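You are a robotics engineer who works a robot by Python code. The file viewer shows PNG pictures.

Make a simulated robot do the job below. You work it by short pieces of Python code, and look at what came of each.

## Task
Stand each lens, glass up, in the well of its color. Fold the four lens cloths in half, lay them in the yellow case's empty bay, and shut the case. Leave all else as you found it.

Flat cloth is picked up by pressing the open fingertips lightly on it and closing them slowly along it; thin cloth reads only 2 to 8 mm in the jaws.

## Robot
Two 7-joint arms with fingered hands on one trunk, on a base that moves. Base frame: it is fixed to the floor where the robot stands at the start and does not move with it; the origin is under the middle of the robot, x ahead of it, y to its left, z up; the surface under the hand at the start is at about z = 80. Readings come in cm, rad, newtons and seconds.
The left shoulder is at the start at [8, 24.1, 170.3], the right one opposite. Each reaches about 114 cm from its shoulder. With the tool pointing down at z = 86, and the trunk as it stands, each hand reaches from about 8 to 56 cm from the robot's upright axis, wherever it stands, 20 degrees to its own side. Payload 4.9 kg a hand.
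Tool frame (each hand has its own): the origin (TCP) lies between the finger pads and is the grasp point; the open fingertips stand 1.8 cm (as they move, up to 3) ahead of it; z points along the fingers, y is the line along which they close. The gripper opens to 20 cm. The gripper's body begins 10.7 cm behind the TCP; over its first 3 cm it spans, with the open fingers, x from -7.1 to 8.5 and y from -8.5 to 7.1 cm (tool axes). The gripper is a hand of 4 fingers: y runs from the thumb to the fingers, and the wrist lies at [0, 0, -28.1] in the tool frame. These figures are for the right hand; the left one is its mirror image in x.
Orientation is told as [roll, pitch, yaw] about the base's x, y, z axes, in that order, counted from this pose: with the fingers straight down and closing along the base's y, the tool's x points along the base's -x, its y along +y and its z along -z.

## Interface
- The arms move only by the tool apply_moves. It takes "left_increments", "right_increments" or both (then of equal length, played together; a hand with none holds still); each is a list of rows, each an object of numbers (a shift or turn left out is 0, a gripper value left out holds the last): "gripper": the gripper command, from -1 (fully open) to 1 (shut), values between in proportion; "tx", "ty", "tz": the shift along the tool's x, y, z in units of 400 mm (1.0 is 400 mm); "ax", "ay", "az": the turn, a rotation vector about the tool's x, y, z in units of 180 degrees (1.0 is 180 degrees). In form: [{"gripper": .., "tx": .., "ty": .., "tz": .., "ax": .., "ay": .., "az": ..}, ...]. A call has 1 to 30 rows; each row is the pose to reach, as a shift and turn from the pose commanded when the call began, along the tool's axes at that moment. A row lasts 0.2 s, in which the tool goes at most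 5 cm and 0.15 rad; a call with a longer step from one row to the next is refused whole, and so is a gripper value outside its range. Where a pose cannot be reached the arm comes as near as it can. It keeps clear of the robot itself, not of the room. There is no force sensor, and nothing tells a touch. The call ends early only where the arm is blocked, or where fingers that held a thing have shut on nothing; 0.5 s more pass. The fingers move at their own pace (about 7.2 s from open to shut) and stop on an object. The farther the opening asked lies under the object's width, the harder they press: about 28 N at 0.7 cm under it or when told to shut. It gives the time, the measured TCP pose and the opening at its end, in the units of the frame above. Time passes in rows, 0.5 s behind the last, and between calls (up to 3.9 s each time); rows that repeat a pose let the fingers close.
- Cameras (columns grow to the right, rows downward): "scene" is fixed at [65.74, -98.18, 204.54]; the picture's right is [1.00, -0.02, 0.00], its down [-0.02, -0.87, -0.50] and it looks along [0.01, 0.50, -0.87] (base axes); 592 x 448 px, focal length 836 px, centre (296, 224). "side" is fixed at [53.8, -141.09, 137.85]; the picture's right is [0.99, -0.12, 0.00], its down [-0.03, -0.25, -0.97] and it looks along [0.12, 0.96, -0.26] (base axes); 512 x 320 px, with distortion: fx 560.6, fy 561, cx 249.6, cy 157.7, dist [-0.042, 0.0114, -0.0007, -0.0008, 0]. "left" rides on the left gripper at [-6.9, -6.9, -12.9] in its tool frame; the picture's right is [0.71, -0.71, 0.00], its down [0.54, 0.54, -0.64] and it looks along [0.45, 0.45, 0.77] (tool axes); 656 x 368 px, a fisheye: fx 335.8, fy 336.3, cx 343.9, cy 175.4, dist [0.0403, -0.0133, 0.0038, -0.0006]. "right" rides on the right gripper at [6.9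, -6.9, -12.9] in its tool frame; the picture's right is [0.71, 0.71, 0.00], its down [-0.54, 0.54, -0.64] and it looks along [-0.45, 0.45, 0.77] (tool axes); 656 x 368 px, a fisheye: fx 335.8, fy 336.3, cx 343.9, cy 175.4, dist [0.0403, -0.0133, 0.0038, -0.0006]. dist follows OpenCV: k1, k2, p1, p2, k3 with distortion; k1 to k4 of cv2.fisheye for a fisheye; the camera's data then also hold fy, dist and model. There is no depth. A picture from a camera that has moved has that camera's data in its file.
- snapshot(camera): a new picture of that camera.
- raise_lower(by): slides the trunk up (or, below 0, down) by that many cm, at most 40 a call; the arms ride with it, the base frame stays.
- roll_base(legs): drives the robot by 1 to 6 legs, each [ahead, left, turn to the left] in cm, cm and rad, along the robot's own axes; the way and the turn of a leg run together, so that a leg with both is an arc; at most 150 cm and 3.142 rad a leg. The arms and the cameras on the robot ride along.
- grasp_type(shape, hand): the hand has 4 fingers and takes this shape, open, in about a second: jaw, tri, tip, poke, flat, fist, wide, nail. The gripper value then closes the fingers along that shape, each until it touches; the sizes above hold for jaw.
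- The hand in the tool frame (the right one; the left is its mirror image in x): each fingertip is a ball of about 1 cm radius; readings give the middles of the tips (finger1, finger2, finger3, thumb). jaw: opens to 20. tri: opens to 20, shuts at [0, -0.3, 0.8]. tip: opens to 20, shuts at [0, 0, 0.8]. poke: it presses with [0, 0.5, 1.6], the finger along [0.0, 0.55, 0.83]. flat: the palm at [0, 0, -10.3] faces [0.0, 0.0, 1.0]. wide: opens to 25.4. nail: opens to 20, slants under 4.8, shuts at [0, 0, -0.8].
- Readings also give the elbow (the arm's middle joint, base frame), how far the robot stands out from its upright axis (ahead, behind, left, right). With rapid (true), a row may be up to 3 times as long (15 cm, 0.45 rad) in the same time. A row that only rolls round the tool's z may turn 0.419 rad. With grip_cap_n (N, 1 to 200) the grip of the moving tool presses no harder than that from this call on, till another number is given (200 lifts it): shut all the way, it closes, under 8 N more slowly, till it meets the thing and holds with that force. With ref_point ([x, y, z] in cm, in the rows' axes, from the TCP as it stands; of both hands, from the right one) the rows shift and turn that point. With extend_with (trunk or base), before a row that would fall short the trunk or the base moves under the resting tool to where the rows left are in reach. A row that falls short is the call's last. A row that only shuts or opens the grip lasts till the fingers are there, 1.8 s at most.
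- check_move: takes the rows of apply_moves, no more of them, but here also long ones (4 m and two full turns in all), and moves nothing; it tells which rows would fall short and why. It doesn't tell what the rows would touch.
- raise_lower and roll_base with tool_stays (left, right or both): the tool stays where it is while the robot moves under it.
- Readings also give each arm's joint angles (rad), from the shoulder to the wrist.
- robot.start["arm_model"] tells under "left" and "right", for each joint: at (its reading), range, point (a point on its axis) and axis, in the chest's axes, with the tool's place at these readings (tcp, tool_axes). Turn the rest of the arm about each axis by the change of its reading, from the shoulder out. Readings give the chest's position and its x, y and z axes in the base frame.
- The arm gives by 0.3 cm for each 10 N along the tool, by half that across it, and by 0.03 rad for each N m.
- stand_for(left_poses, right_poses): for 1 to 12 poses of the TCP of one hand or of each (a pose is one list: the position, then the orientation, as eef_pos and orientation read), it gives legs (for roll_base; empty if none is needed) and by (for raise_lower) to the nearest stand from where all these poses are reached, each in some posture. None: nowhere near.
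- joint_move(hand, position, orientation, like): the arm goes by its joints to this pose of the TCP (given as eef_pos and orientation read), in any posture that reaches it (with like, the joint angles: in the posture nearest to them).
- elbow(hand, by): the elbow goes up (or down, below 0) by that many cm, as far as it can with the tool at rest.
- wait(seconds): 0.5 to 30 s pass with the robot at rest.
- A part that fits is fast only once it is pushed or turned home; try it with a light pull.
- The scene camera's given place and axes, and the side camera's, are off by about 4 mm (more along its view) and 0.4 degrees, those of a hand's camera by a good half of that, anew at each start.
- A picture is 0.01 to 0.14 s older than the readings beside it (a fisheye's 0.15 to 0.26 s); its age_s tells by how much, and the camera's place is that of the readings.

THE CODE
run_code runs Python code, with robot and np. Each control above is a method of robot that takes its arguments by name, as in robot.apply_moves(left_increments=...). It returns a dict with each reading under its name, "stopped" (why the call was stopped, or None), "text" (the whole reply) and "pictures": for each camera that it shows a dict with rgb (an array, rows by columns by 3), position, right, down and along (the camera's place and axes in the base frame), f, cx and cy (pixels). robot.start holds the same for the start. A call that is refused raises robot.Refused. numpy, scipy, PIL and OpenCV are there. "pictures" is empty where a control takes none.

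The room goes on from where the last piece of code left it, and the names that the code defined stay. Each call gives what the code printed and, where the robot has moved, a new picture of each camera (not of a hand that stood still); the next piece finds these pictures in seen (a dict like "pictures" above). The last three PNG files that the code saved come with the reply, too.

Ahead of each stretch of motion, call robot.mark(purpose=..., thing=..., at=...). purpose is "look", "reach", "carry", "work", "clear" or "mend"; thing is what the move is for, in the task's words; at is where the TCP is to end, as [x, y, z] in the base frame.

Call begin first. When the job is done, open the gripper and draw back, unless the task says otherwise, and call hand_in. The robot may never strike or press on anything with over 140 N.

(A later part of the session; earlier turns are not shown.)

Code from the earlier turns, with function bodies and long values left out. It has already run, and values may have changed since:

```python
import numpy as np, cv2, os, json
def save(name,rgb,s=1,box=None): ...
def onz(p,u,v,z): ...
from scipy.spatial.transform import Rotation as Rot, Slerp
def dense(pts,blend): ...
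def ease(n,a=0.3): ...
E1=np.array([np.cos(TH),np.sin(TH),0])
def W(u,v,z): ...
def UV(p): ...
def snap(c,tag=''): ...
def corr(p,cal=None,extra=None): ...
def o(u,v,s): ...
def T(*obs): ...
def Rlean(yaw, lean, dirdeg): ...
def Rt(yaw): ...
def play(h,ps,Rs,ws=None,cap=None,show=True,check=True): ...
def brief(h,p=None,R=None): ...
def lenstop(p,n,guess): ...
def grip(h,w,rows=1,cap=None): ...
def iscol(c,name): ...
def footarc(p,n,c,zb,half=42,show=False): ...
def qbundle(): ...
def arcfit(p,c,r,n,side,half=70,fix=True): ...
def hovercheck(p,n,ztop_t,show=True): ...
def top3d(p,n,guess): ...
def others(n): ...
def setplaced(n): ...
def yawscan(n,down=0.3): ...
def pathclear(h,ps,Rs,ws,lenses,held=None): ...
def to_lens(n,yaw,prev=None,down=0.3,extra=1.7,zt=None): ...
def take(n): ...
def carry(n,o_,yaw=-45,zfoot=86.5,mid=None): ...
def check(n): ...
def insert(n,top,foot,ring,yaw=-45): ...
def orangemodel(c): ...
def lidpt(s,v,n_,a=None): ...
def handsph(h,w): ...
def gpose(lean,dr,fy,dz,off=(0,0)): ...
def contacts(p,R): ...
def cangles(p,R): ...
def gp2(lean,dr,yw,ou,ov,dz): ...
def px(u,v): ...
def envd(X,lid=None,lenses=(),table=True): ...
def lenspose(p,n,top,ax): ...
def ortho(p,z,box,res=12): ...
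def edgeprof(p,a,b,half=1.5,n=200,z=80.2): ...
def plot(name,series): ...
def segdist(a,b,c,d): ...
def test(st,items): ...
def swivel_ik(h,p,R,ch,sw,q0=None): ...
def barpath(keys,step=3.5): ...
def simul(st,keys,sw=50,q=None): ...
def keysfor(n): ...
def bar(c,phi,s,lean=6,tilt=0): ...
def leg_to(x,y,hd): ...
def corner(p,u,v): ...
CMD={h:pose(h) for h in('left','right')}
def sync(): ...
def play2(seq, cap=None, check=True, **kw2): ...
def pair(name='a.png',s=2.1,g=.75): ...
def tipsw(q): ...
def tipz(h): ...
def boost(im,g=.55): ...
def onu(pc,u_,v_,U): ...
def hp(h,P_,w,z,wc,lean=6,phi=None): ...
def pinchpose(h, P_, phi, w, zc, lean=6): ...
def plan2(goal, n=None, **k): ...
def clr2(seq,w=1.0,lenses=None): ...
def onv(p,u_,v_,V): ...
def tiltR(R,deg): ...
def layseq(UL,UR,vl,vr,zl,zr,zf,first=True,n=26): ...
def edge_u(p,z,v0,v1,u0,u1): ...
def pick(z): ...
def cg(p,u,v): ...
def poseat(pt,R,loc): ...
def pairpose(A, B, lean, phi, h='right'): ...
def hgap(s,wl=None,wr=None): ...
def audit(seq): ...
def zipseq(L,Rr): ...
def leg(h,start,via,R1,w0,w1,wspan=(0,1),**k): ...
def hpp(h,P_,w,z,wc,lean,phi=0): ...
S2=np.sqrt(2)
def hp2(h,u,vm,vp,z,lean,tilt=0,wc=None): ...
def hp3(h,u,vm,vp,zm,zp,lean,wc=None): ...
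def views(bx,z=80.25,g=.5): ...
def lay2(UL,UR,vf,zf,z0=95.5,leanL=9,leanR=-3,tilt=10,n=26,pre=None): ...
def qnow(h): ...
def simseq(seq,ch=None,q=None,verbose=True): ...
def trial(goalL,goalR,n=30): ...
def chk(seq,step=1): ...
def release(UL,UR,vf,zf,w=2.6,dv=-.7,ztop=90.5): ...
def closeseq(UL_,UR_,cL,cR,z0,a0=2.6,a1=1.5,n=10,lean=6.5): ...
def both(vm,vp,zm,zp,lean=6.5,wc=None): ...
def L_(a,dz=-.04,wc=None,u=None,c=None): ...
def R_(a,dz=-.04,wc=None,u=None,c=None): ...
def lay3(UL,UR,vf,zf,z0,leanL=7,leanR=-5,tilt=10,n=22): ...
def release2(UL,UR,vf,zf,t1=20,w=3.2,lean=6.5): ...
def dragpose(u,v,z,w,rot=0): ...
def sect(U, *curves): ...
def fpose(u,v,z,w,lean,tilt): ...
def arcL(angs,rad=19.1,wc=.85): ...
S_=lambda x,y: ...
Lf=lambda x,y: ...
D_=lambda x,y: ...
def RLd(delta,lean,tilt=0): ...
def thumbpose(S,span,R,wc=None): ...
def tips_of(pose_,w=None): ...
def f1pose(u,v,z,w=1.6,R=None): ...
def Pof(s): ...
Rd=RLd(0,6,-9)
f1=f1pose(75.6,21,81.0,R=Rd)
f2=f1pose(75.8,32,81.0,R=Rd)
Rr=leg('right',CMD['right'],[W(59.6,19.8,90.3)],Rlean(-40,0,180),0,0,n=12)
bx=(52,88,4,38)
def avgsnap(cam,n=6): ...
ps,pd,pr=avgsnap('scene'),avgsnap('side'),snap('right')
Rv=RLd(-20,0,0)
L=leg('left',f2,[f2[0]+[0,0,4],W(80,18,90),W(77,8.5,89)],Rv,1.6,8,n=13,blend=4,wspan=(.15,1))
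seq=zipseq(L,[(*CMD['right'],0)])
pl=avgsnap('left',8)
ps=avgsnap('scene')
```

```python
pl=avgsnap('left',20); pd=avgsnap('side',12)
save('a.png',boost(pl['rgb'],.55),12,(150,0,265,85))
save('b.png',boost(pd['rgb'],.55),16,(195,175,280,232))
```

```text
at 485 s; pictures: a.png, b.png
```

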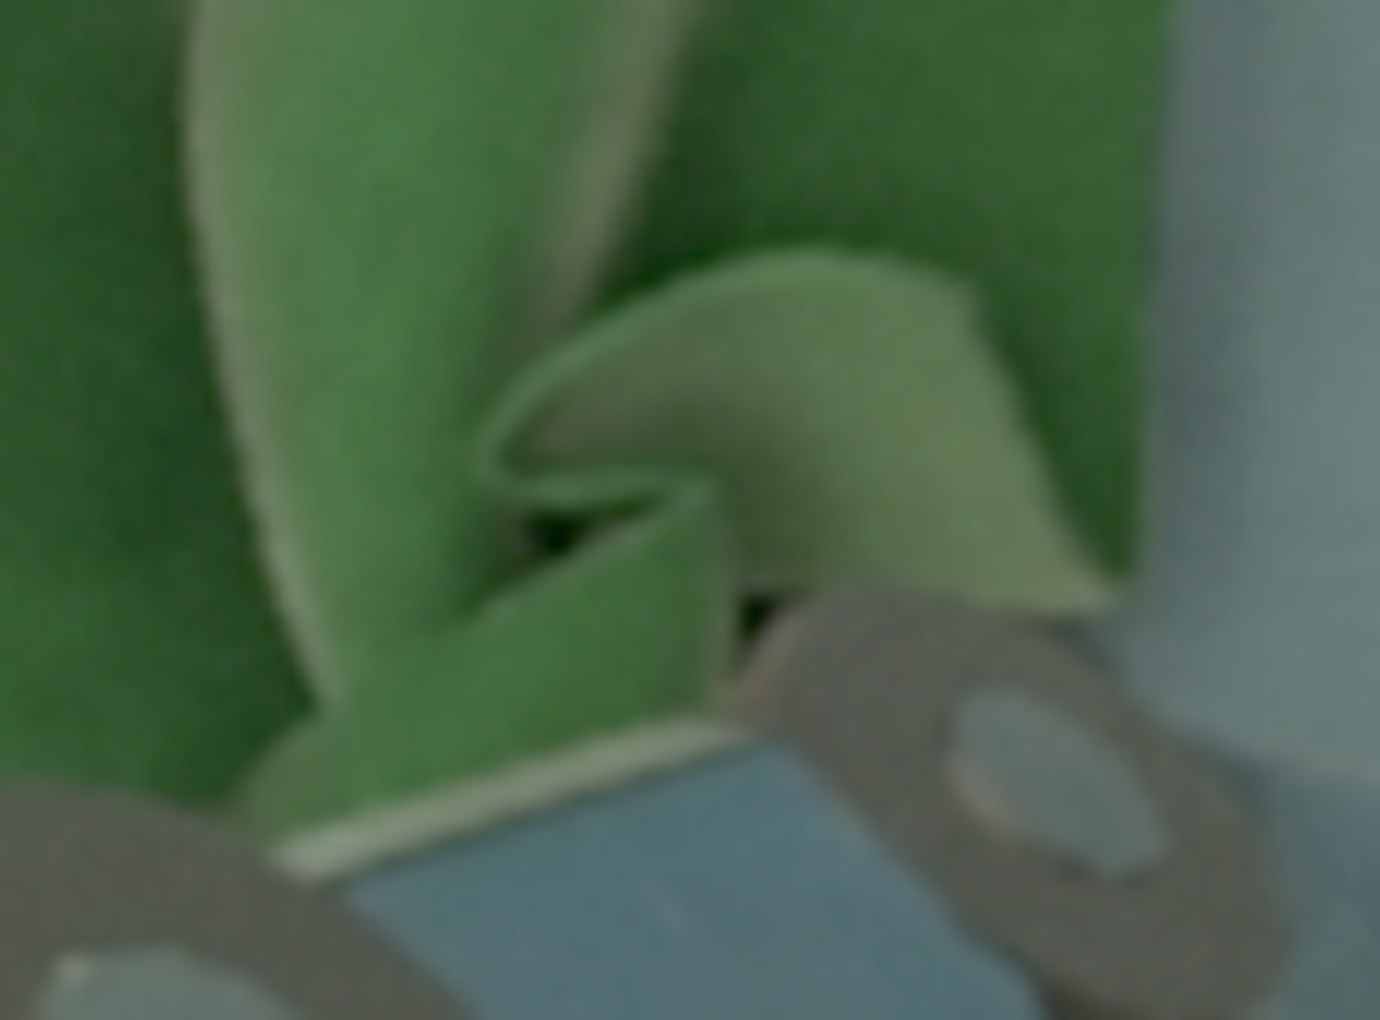

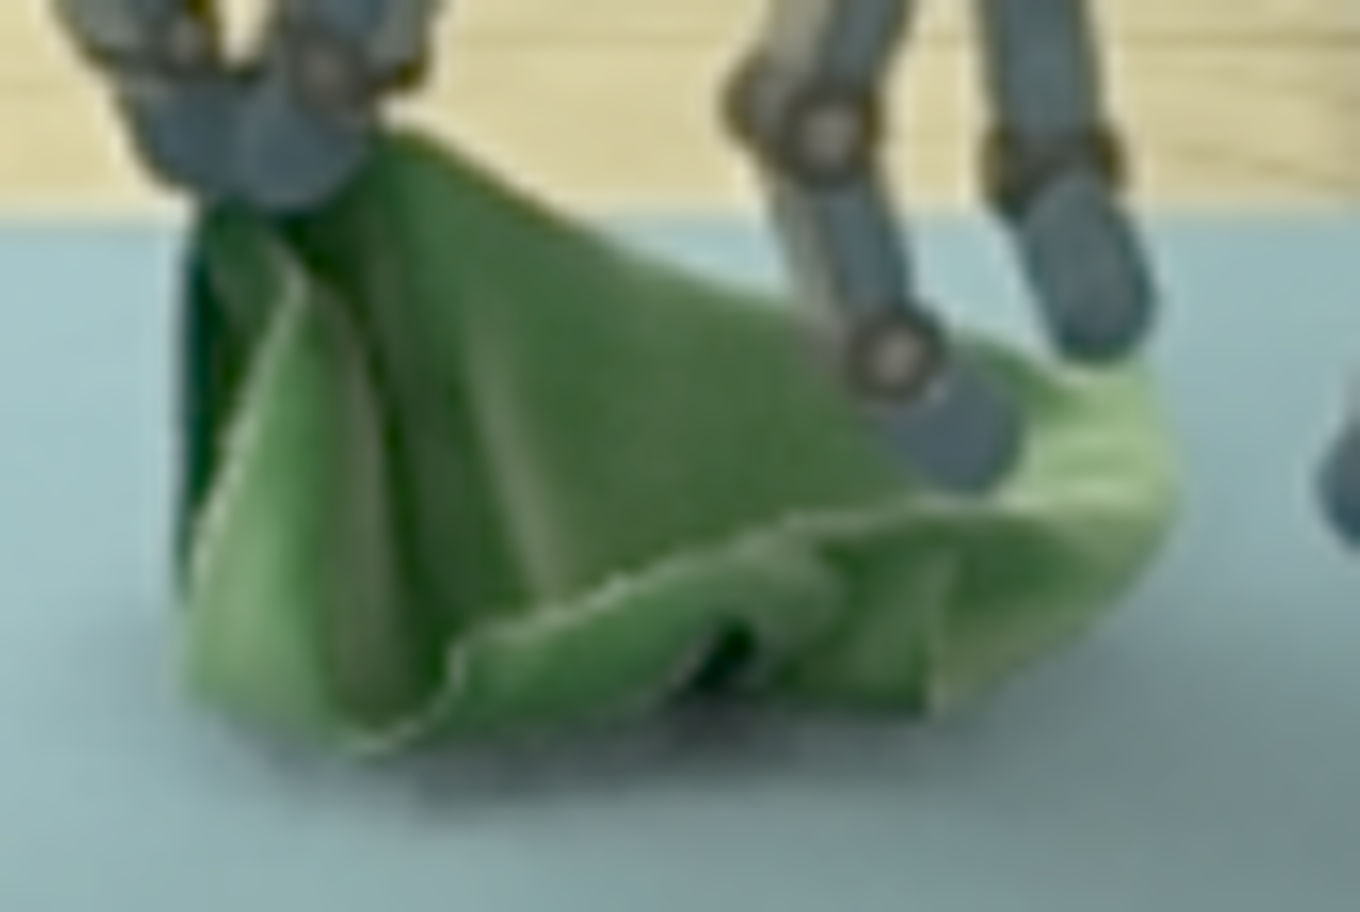

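```python
S_=lambda x,y:(ps,238+(x+.5)/12-.5,5+(y+.5)/12-.5)
Lf=lambda x,y:(pl,150+(x+.5)/12-.5,(y+.5)/12-.5)
D_=lambda x,y:(pd,195+(x+.5)/16-.5,175+(y+.5)/16-.5)
print('B',T(S_(1005,685),Lf(975,285),D_(955,555)))
print('base',T(Lf(1135,600),D_(935,715)))
print('S1',T(Lf(485,455),D_(815,545)))
print('S2',T(Lf(710,490),D_(835,595)))
for q in [(1135,600),(1170,0),(750,590)]:
    o_=Lf(*q); print(q,UV(onz(corr(pl),o_[1],o_[2],80.3)).round(1))
print(UV(Pof({'right':CMD['right']})).round(1))
```

```text
B (array([72.47, 15.76, 82.77]), [0.15, 0.24, 0.23])
base (array([71.83, 13.43, 80.63]), [0.01, 0.01])
S1 (array([69.82, 16.04, 82.8 ]), [0.07, 0.07])
S2 (array([70.31, 15.26, 82.08]), [0.23, 0.23])
(1135, 600) [71.7 13.4 80.3]
(1170, 0) [73.4 16.4 80.3]
(750, 590) [69.6 14.4 80.3]
[60.4 19.8 89.2]
at 485 s; pictures: none, as the robot has not moved
```

```python
def pairpose(c,span,R,wc=None,inner=True):
    r=span/S2; w=2*(r-1); m=np.array([-r/2,r/2,.8]) if inner else np.array([r/2,-r/2,.8])
    return (W(*c)-R@m,R,w if wc is None else wc)
PT=np.array([-.6,.5,1.1])
def rpose(P,R): return (W(*P)-R@PT,R,0)
Rg=RLd(-22,2,0)
g0=pairpose((71.4,15.0,81.35),6.0,Rg); print(tips_of(g0))
L=leg('left',CMD['left'],[g0[0]+[0,0,5.5],g0[0]+[0,0,2]],Rg,8,g0[2],n=9,blend=3)
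L+=[(g0[0]+[0,0,dz],Rg,g0[2]) for dz in (1.2,.6,.2,0)]
r1=rpose((60.2,19.8,89.2),Rlean(-45,24,175))
Rr=leg('right',CMD['right'],[r1[0]],r1[1],0,0,n=6)
seq=zipseq(L,Rr); audit(seq); simseq(seq); print(chk(seq,1)[:60]); print([round(hgap(s),1) for s in seq])
```

```text
[[72.52, 17.78, 81.35], [70.28, 12.22, 81.35], [75.84, 9.97, 81.56], [78.08, 15.54, 81.56]]
left (0.3, 'table', 12) | right (7.79, 'table', 5) | hands 6.2 9 rows 13 step 1.23 0.089
err {'left': np.float64(0.0), 'right': np.float64(0.0)} gap 12.5 lim {'left': np.float64(0.32), 'right': np.float64(0.59)}
   left [ 1.26  1.1  -2.24  1.64  0.92 -1.   -1.67] elbow [ 54.  42. 134.] shoulder [ 28.  13. 157.]
   right [-0.64  0.76 -1.37  1.18  0.33 -1.42  0.75] elbow [ 41. -19. 125.] shoulder [ 12. -32. 157.]
every row is in reach
left fingertips at the last pose, as n
[np.float64(7.7), np.float64(8.0), np.float64(8.2), np.float64(8.0), np.float64(7.4), np.float64(7.0), np.float64(6.6), np.float64(6.3), np.float64(6.2), np.float64(6.2), np.float64(6.2), np.float64(6.2), np.float64(6.3)]
at 485 s; pictures: scene, side
```

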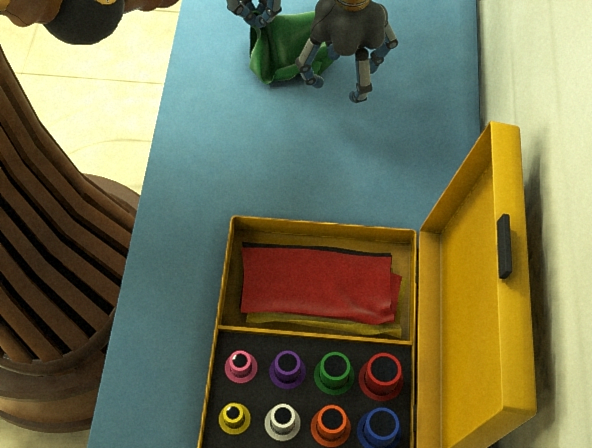

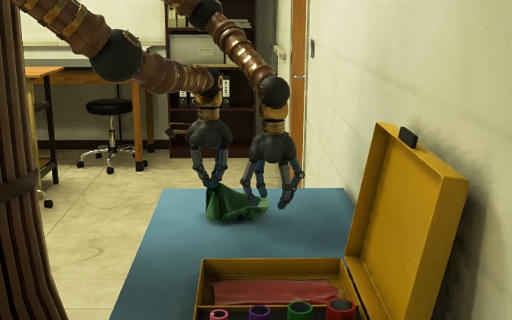

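```python
r1=rpose((60.2,19.8,89.2),Rlean(-45,18,175))
Rr=leg('right',CMD['right'],[r1[0]],r1[1],0,0,n=6)
for f in (.15,.35,.55,.75,.9,1):
    L.append(pairpose((71.4-.25*f,15.0-.75*f,81.35),6.0-2.7*f,Rg))
seq=zipseq(L,Rr); audit(seq); print(tips_of(L[-1]))
robot.mark(purpose='mend',thing='green lens cloth',at=L[-1][0].tolist())
r=play2(seq); print(tipz('left'))
pl,ps,pd,pr=avgsnap('left',8),avgsnap('scene'),avgsnap('side'),snap('right')
save('a.png',boost(pl['rgb'],.5),4,(120,20,460,260))
save('b.png',boost(pd['rgb'],.55),16,(195,175,280,232))
save('c.png',boost(pr['rgb'],.55),2.1)
```

```text
left (0.3, 'table', 12) | right (7.96, 'table', 5) | hands 4.5 18 rows 19 step 1.23 0.068
[[71.77, 15.78, 81.35], [70.53, 12.72, 81.35], [73.59, 11.48, 81.47], [74.83, 14.54, 81.47]]
left t=489.0 uv=[72.68 13.64 82.21] rpy=[ -1.3   1.2 106.7] w=3.32 err=[ 0.03 -0.    0.  ] rot=[ 0.2  0.2 -0. ] chest z 156.99
     [[-2.56, 0.02, 0.79], [-0.03, 2.61, 0.79], [2.57, -0.05, 0.84], [0.02, -2.57, 0.71]]
right t=489.0 uv=[59.1  19.95 89.99] rpy=[ 11.8 -13.7 -52.6] w=0.0 err=[-0.02  0.05 -0.01] rot=[ 0.  -0.   0.1] chest z 156.99
     [[1.19, 0.17, 1.11], [-0.01, 1.2, 1.12], [-1.4, -0.17, 0.95], [-0.04, -0.98, 0.98]]
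[[71.69, 15.98, 81.37], [70.29, 12.64, 81.36], [73.76, 11.28, 81.43], [75.08, 14.62, 81.56]]
at 489 s; pictures: scene, right, left, side, a.png, b.png, c.png
```

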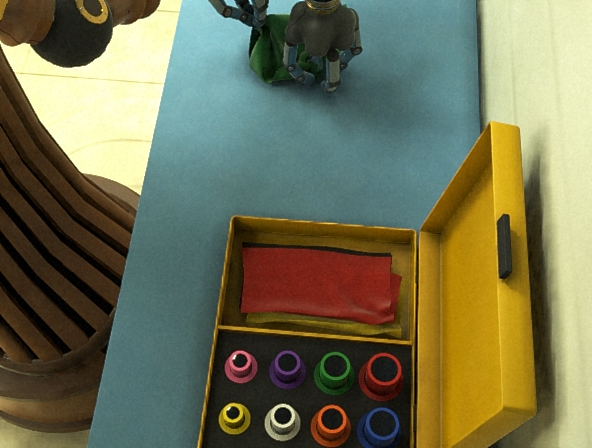

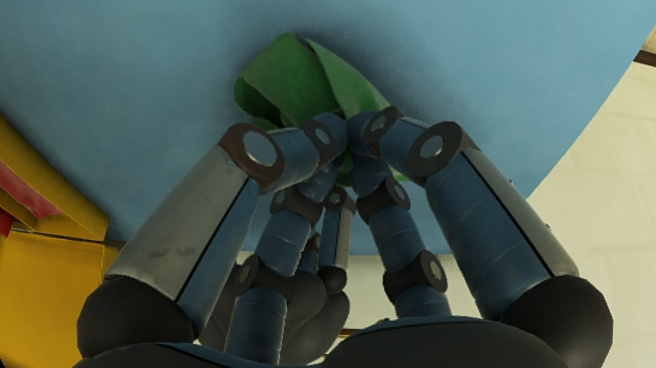

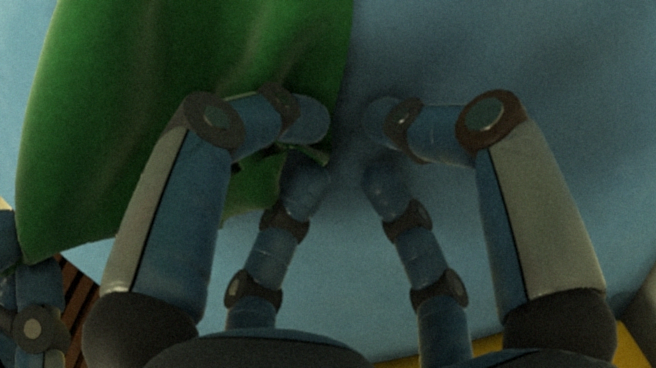

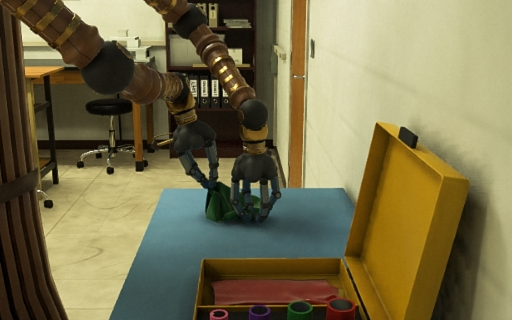

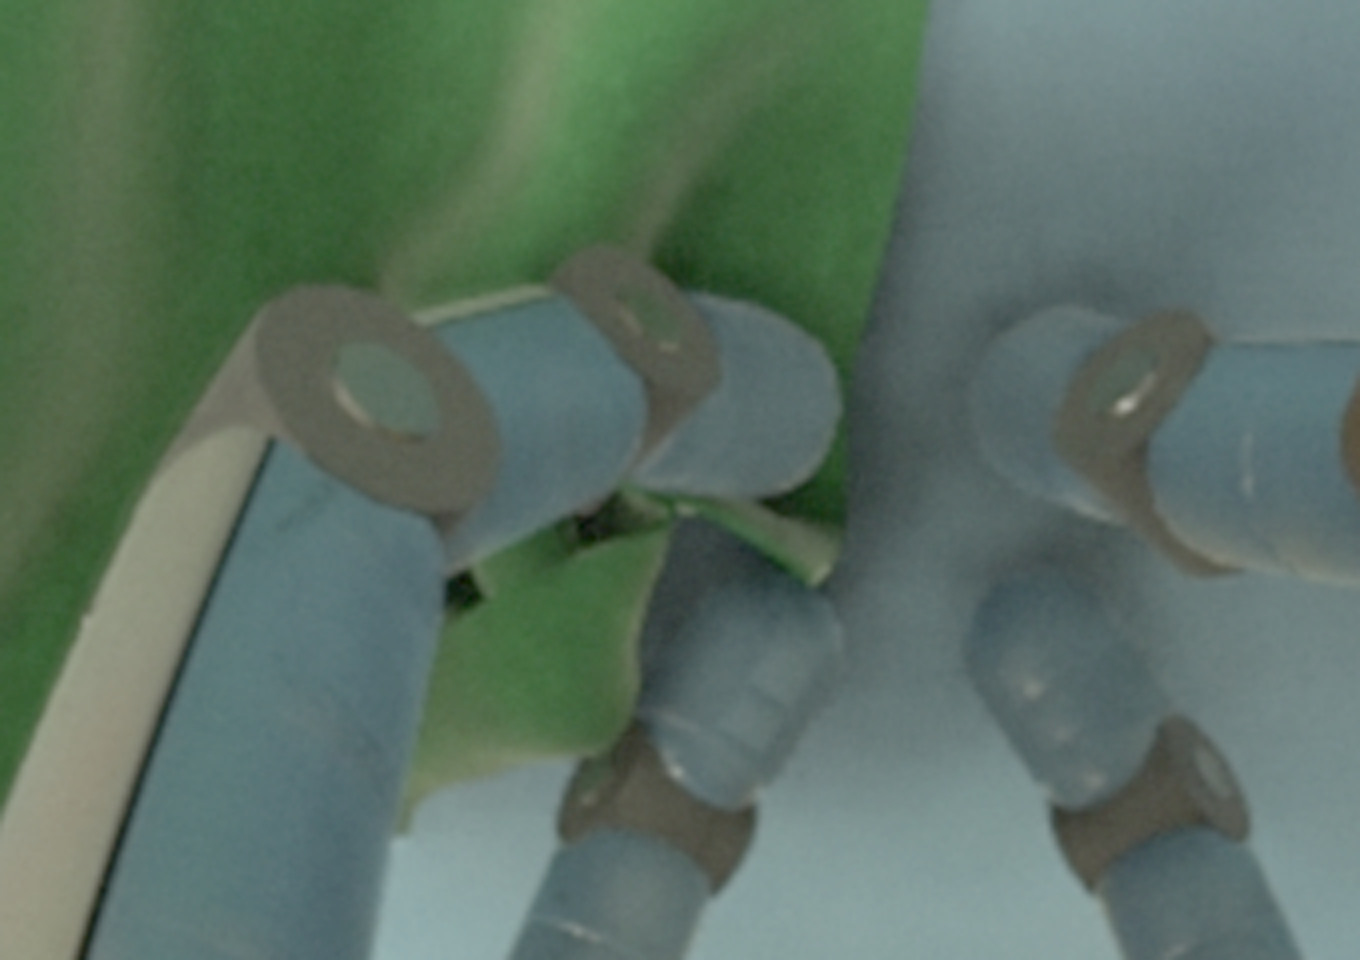

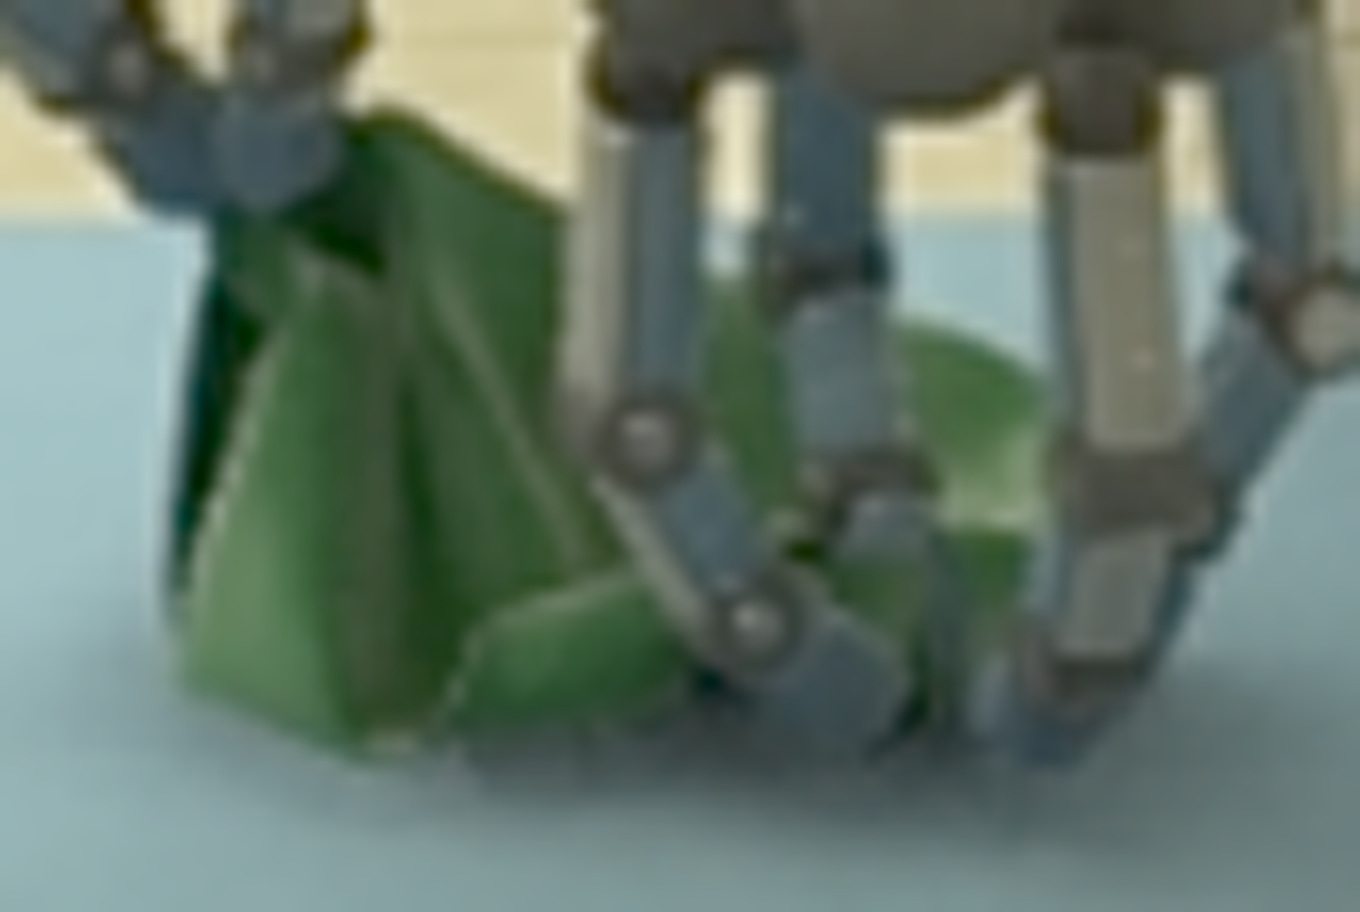

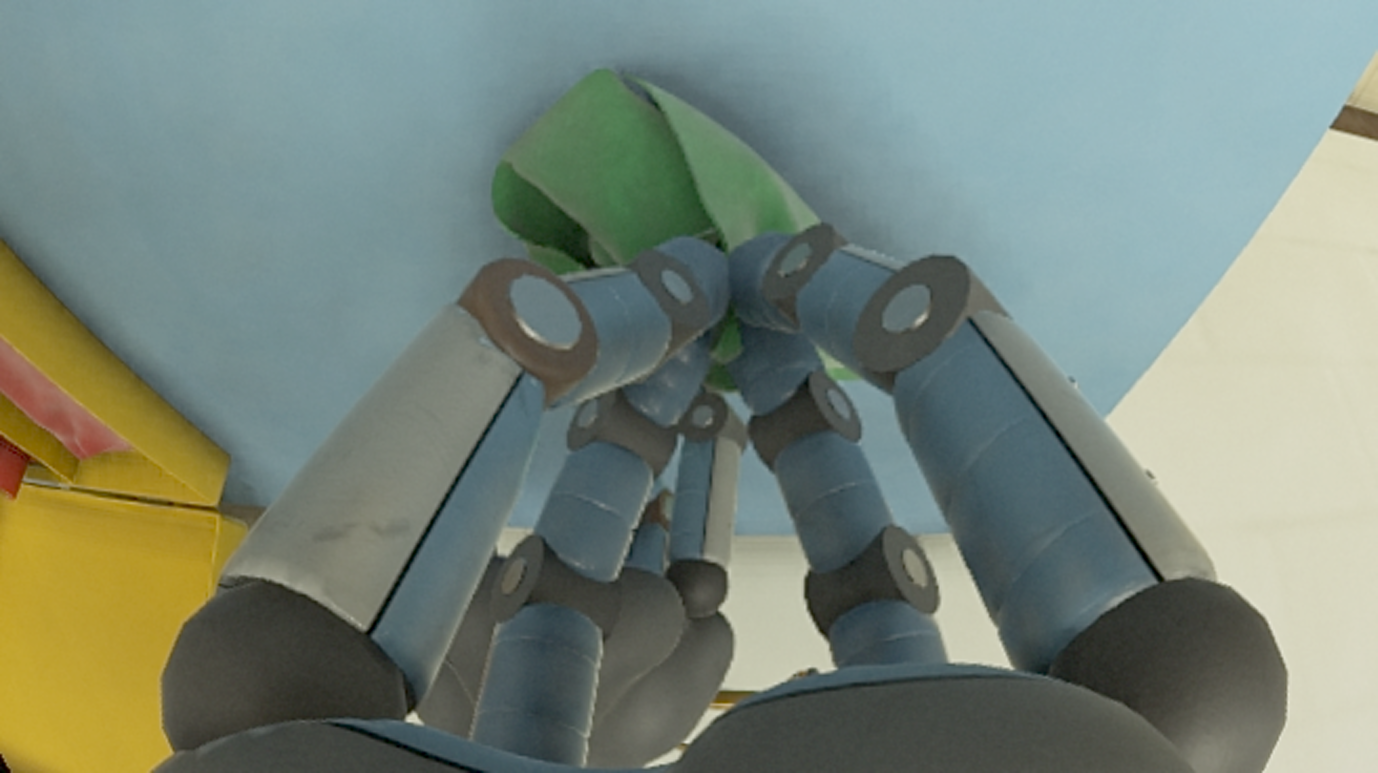

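```python
L=[pairpose((71.12,14.2,81.35),sp,Rg,wc) for sp,wc in ((2.95,None),(2.65,None),(2.4,1.3),(2.25,.9),(2.2,.5),(2.2,.5),(2.2,.5))]
g1=pairpose((77.3,9.9,83.6),2.2,RLd(-25,2,0),.5)
L+=leg('left',L[-1],[L[-1][0]+[0,0,1.2]+.6*E1,g1[0]],g1[1],.5,.5,n=13,blend=1.5)
seq=[{'left':a} for a in L]; audit(seq)
print(np.linalg.norm(W(77.3,9.9,83.6)-W(60.2,19.8,89.2)))
robot.mark(purpose='mend',thing='green lens cloth',at=L[-1][0].tolist())
r=play2(seq); print(tipz('left'))
pl,ps,pd,pr=avgsnap('left',8),avgsnap('scene'),avgsnap('side'),snap('right')
save('a.png',boost(pl['rgb'],.5),2.1)
save('b.png',boost(pd['rgb'],.55),12,(190,170,300,240))
save('c.png',boost(ps['rgb'],.6),9,(230,0,380,115))
```

```text
left (0.3, 'table', 0) |  rows 20 step 0.79 0.005
20.537283169883985
left t=494.5 uv=[78.3   9.46 84.44] rpy=[ -1.5   1.4 103.7] w=0.46 err=[0.03 0.01 0.  ] rot=[ 0.1 -0.1  0. ] chest z 156.99
     [[-1.38, 0.01, 0.99], [-0.06, 1.26, 0.92], [1.34, 0.02, 0.89], [-0.03, -1.24, 0.86]]
[[77.86, 10.74, 83.42], [77.13, 9.07, 83.49], [78.77, 8.18, 83.58], [79.49, 9.9, 83.61]]
at 497 s; pictures: scene, left, side, a.png, b.png, c.png
```

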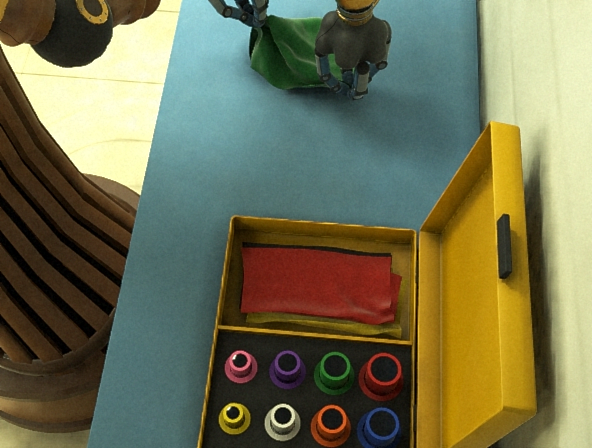

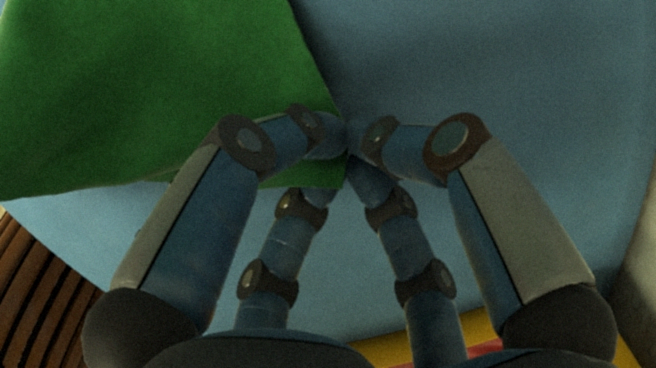

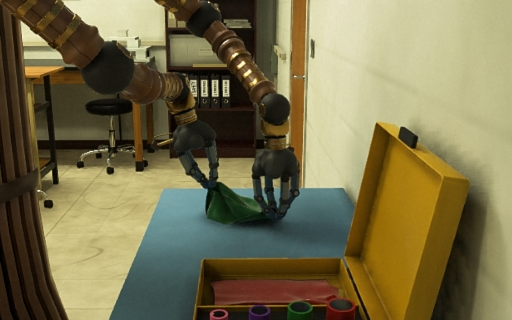

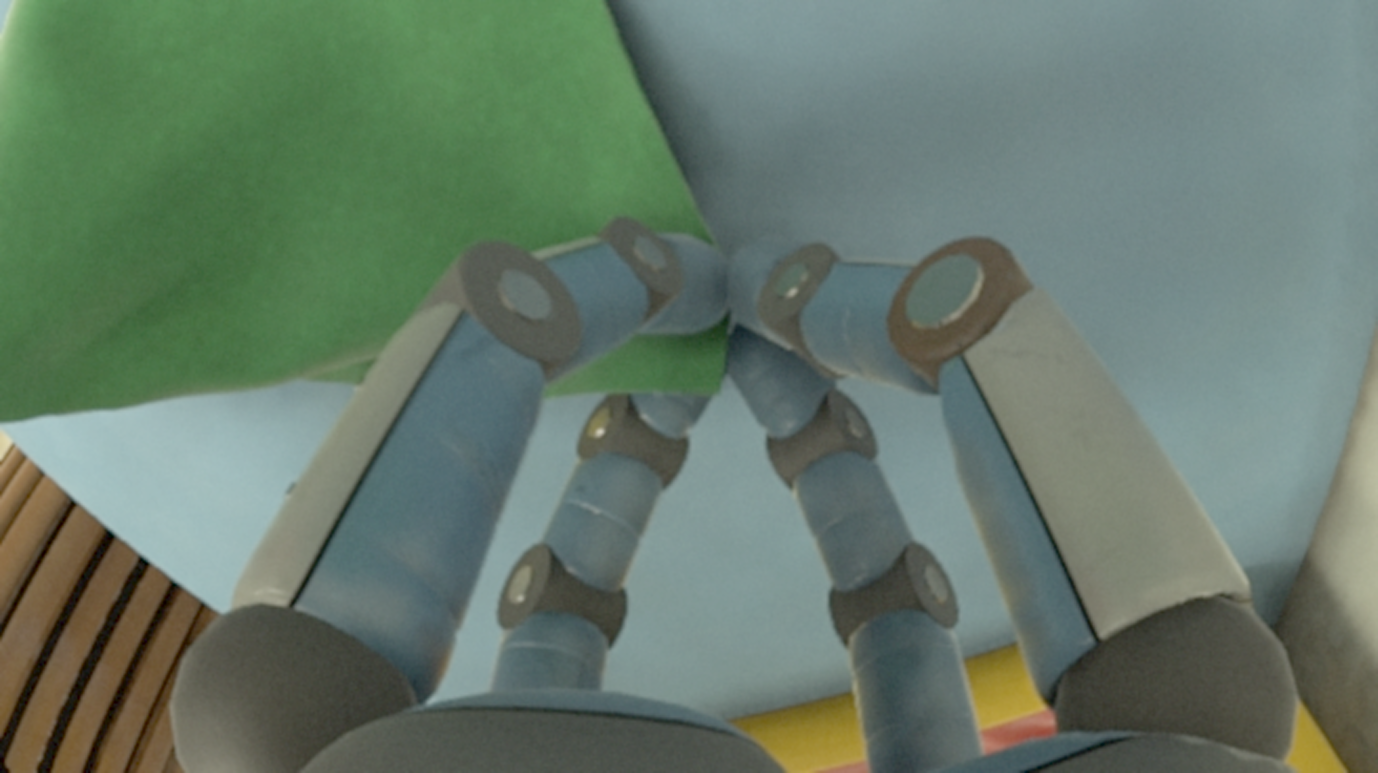

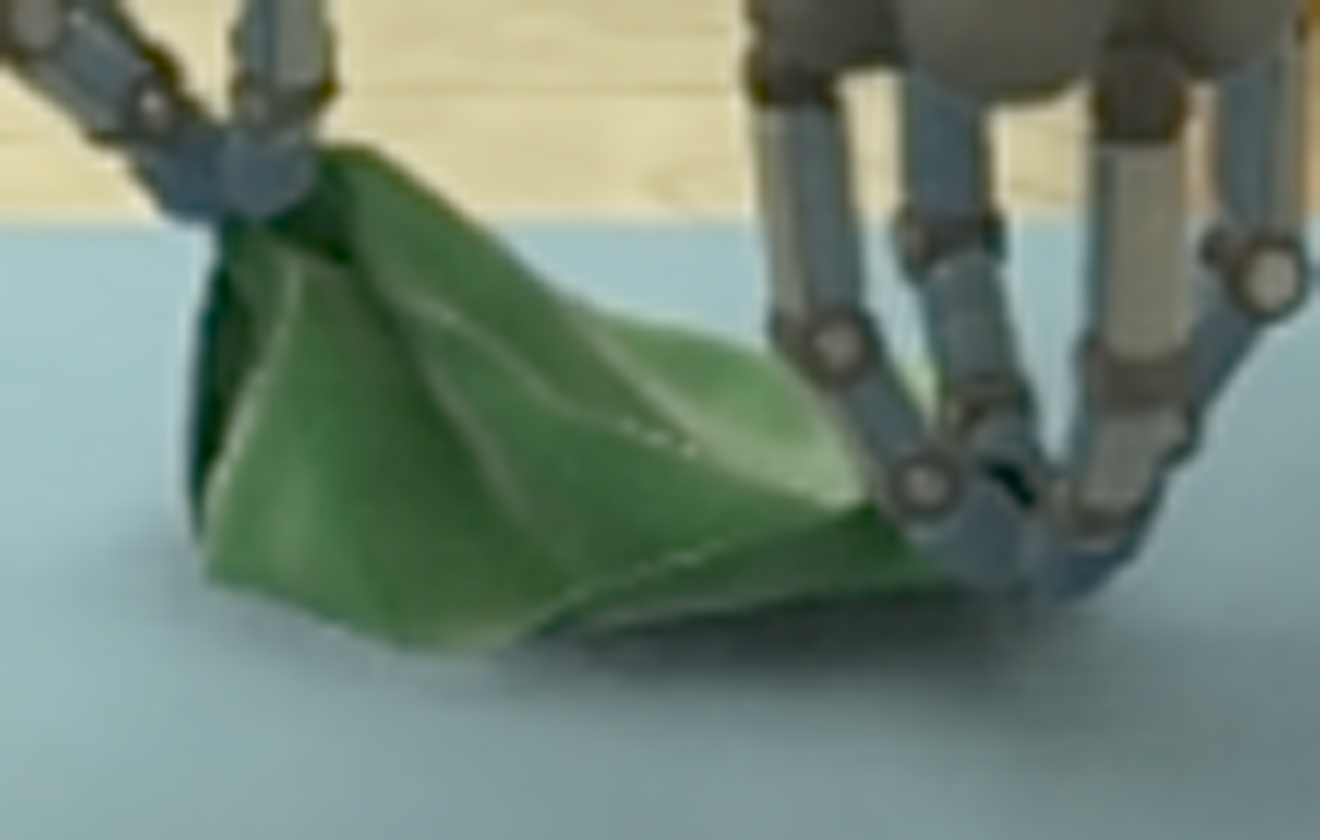

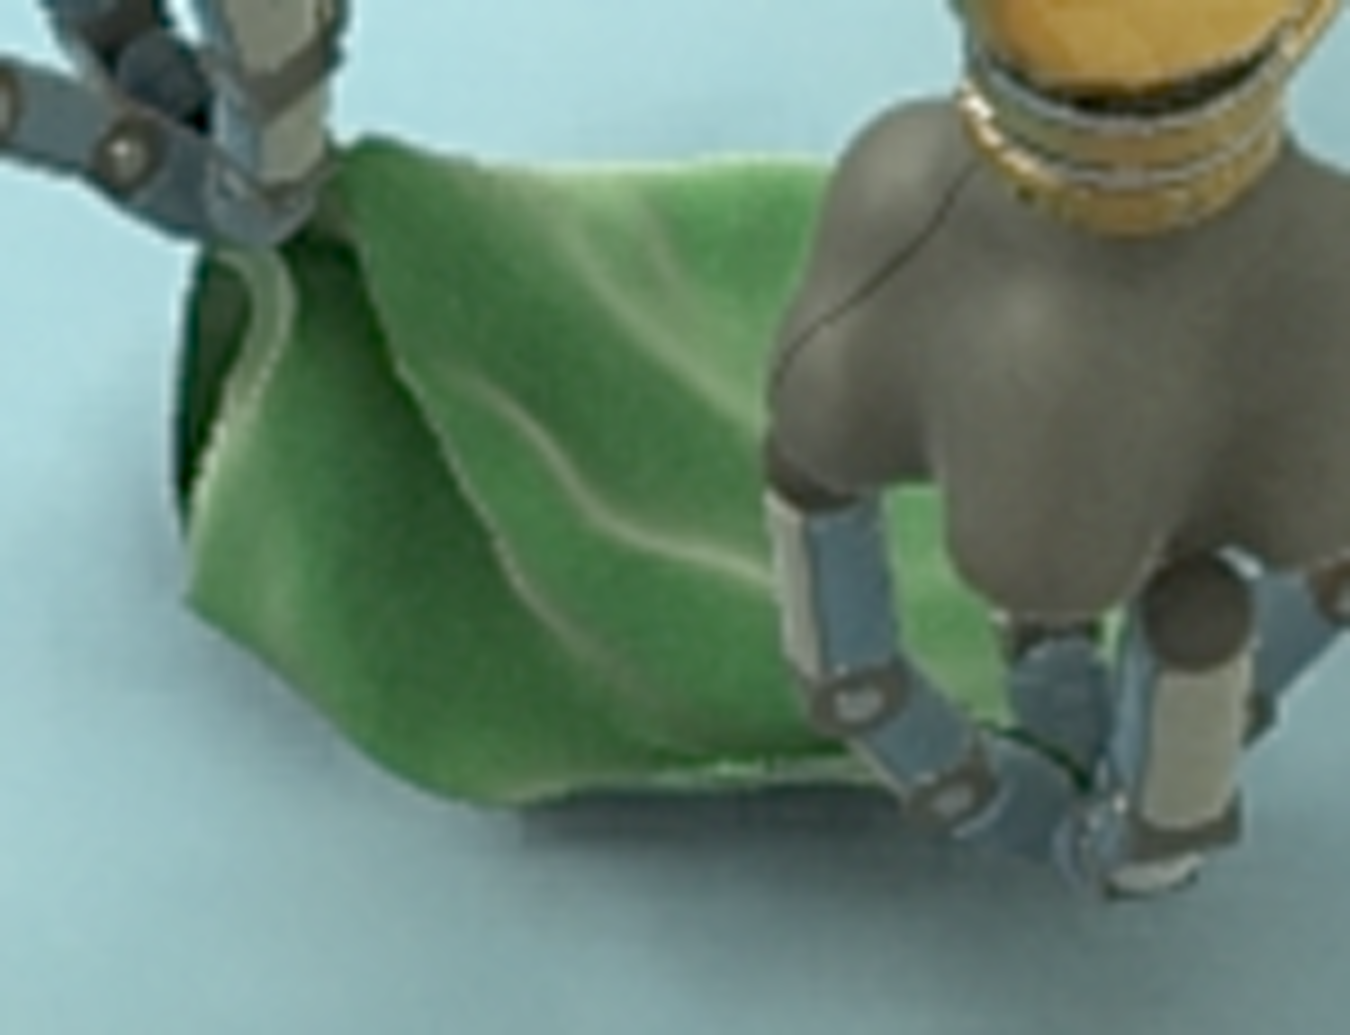

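```python
LP=np.array([-.7,.65,.95])
def lpose(B,R,w=.5): return (W(*B)-R@LP,R,w)
def slerp(Ra,Rb,f): return Ra@Rot.from_rotvec(Rot.from_matrix(Ra.T@Rb).as_rotvec()*f).as_matrix()
def PB(): 
    return np.array(UV(CMD['right'][0]+CMD['right'][1]@PT)),np.array(UV(CMD['left'][0]+CMD['left'][1]@LP))
P0,B0=PB(); print(P0.round(1),B0.round(1),np.linalg.norm(B0-P0))
RL1=RLd(0,8,-10); RR1=Rlean(-45,6,180)
D,s_=dense([P0,np.array([62,17.5,95.5]),np.array([64.8,-6,96.3])],5)
n=22; e=ease(n); seq=[]
d0=B0-P0; d1=np.array([19.2,0,9.3])
for x in e:
    P=np.array([np.interp(x*s_[-1],s_,D[:,k]) for k in range(3)]); f=float(np.clip(x/.62,0,1)); f=f*f*(3-2*f)*.5+f*.5
    d=d0*(1-f)+d1*f; d*=(np.linalg.norm(d0)*(1-f)+21.3*f)/np.linalg.norm(d)
    seq.append({'right':rpose(P,slerp(CMD['right'][1],RR1,f)),'left':lpose(P+d,slerp(CMD['left'][1],RL1,f))})
audit(seq); q_=simseq(seq); print(chk(seq,1)[:200])
for s in seq[1::3]: print(UV(s['right'][0]).round(1),UV(s['left'][0]).round(1))
```

```text
[60.2 19.8 89.2] [77.5  9.9 83.5] 20.718346160769737
right (8.24, 'table', 0) | left (2.95, 'table', 0) | hands 10.7 20 rows 22 step 2.87 0.056
err {'right': np.float64(0.0), 'left': np.float64(0.0)} gap 18.5 lim {'right': np.float64(0.35), 'left': np.float64(0.42)}
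   right [ 0.13  0.68 -1.46  1.67  0.59 -1.66  0.29] elbow [ 39. -41. 123.] shoulder [ 12. -32. 157.]
   left [ 1.01  1.21 -1.79  1.82  1.09 -1.26 -1.12] elbow [ 63.  36. 140.] shoulder [ 28.  13. 157.]
every row is in reach
left fingertips at the last pose, as now bent (base frame): [[83.0, -14.4, 105.6], [82.7, -16.1, 105.9], [84.5, -16.3, 106.0], [84.7, -14.4, 105.8]]
right fingertips at the last 
[59.4 19.6 90.9] [78.8  9.3 85.7]
[60.4 17.9 94.2] [81.2  9.2 91.6]
[61.5 13.7 96.5] [83.5  8.5 99.2]
[62.1  8.7 96.8] [ 83.7   7.2 104.3]
[62.8  3.7 97. ] [ 83.6   3.8 106.3]
[63.4 -1.2 97.2] [ 84.2  -1.1 106.5]
[63.8 -5.  97.3] [ 84.7  -4.9 106.6]
at 497 s; pictures: scene, side
```

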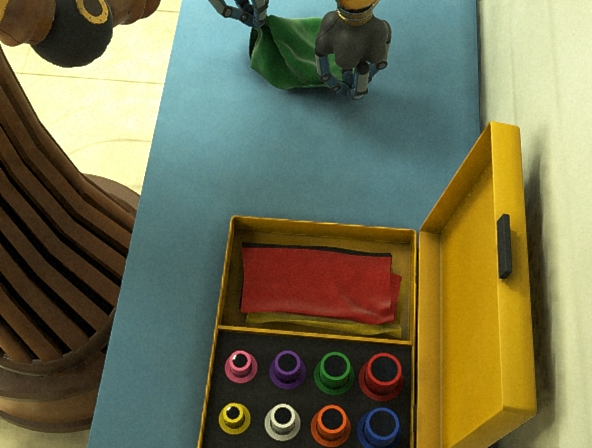

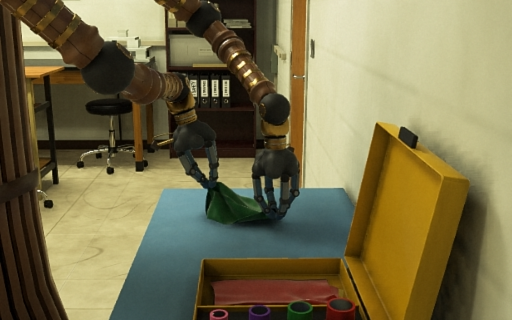

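```python
robot.mark(purpose='carry',thing='green lens cloth',at=seq[-1]['left'][0].tolist())
r=play2(seq)
pair('a.png',g=.6)
pd=avgsnap('side'); save('c.png',boost(pd['rgb'][135:270,180:340],.6),7)
ps=avgsnap('scene'); save('b.png',boost(ps['rgb'][20:250,200:450],.7),4)
```

```text
right t=501.5 uv=[63.86 -5.92 97.33] rpy=[  4.1  -4.  -51.6] w=0.0 err=[-0.06  0.01  0.02] rot=[ 0.1  0.3 -0.2] chest z 156.95
     [[1.19, 0.17, 1.11], [-0.01, 1.2, 1.12], [-1.4, -0.17, 0.95], [-0.04, -0.98, 0.98]]
left t=501.5 uv=[ 84.79  -5.88 106.66] rpy=[  1.4  12.5 129.6] w=0.46 err=[ 0.   -0.03  0.01] rot=[0.2 0.  0.1] chest z 156.95
     [[-1.3, -0.02, 0.78], [-0.02, 1.24, 0.87], [1.34, 0.02, 0.89], [-0.03, -1.24, 0.86]]
at 503 s; pictures: scene, right, left, side, a.png, c.png, b.png
```

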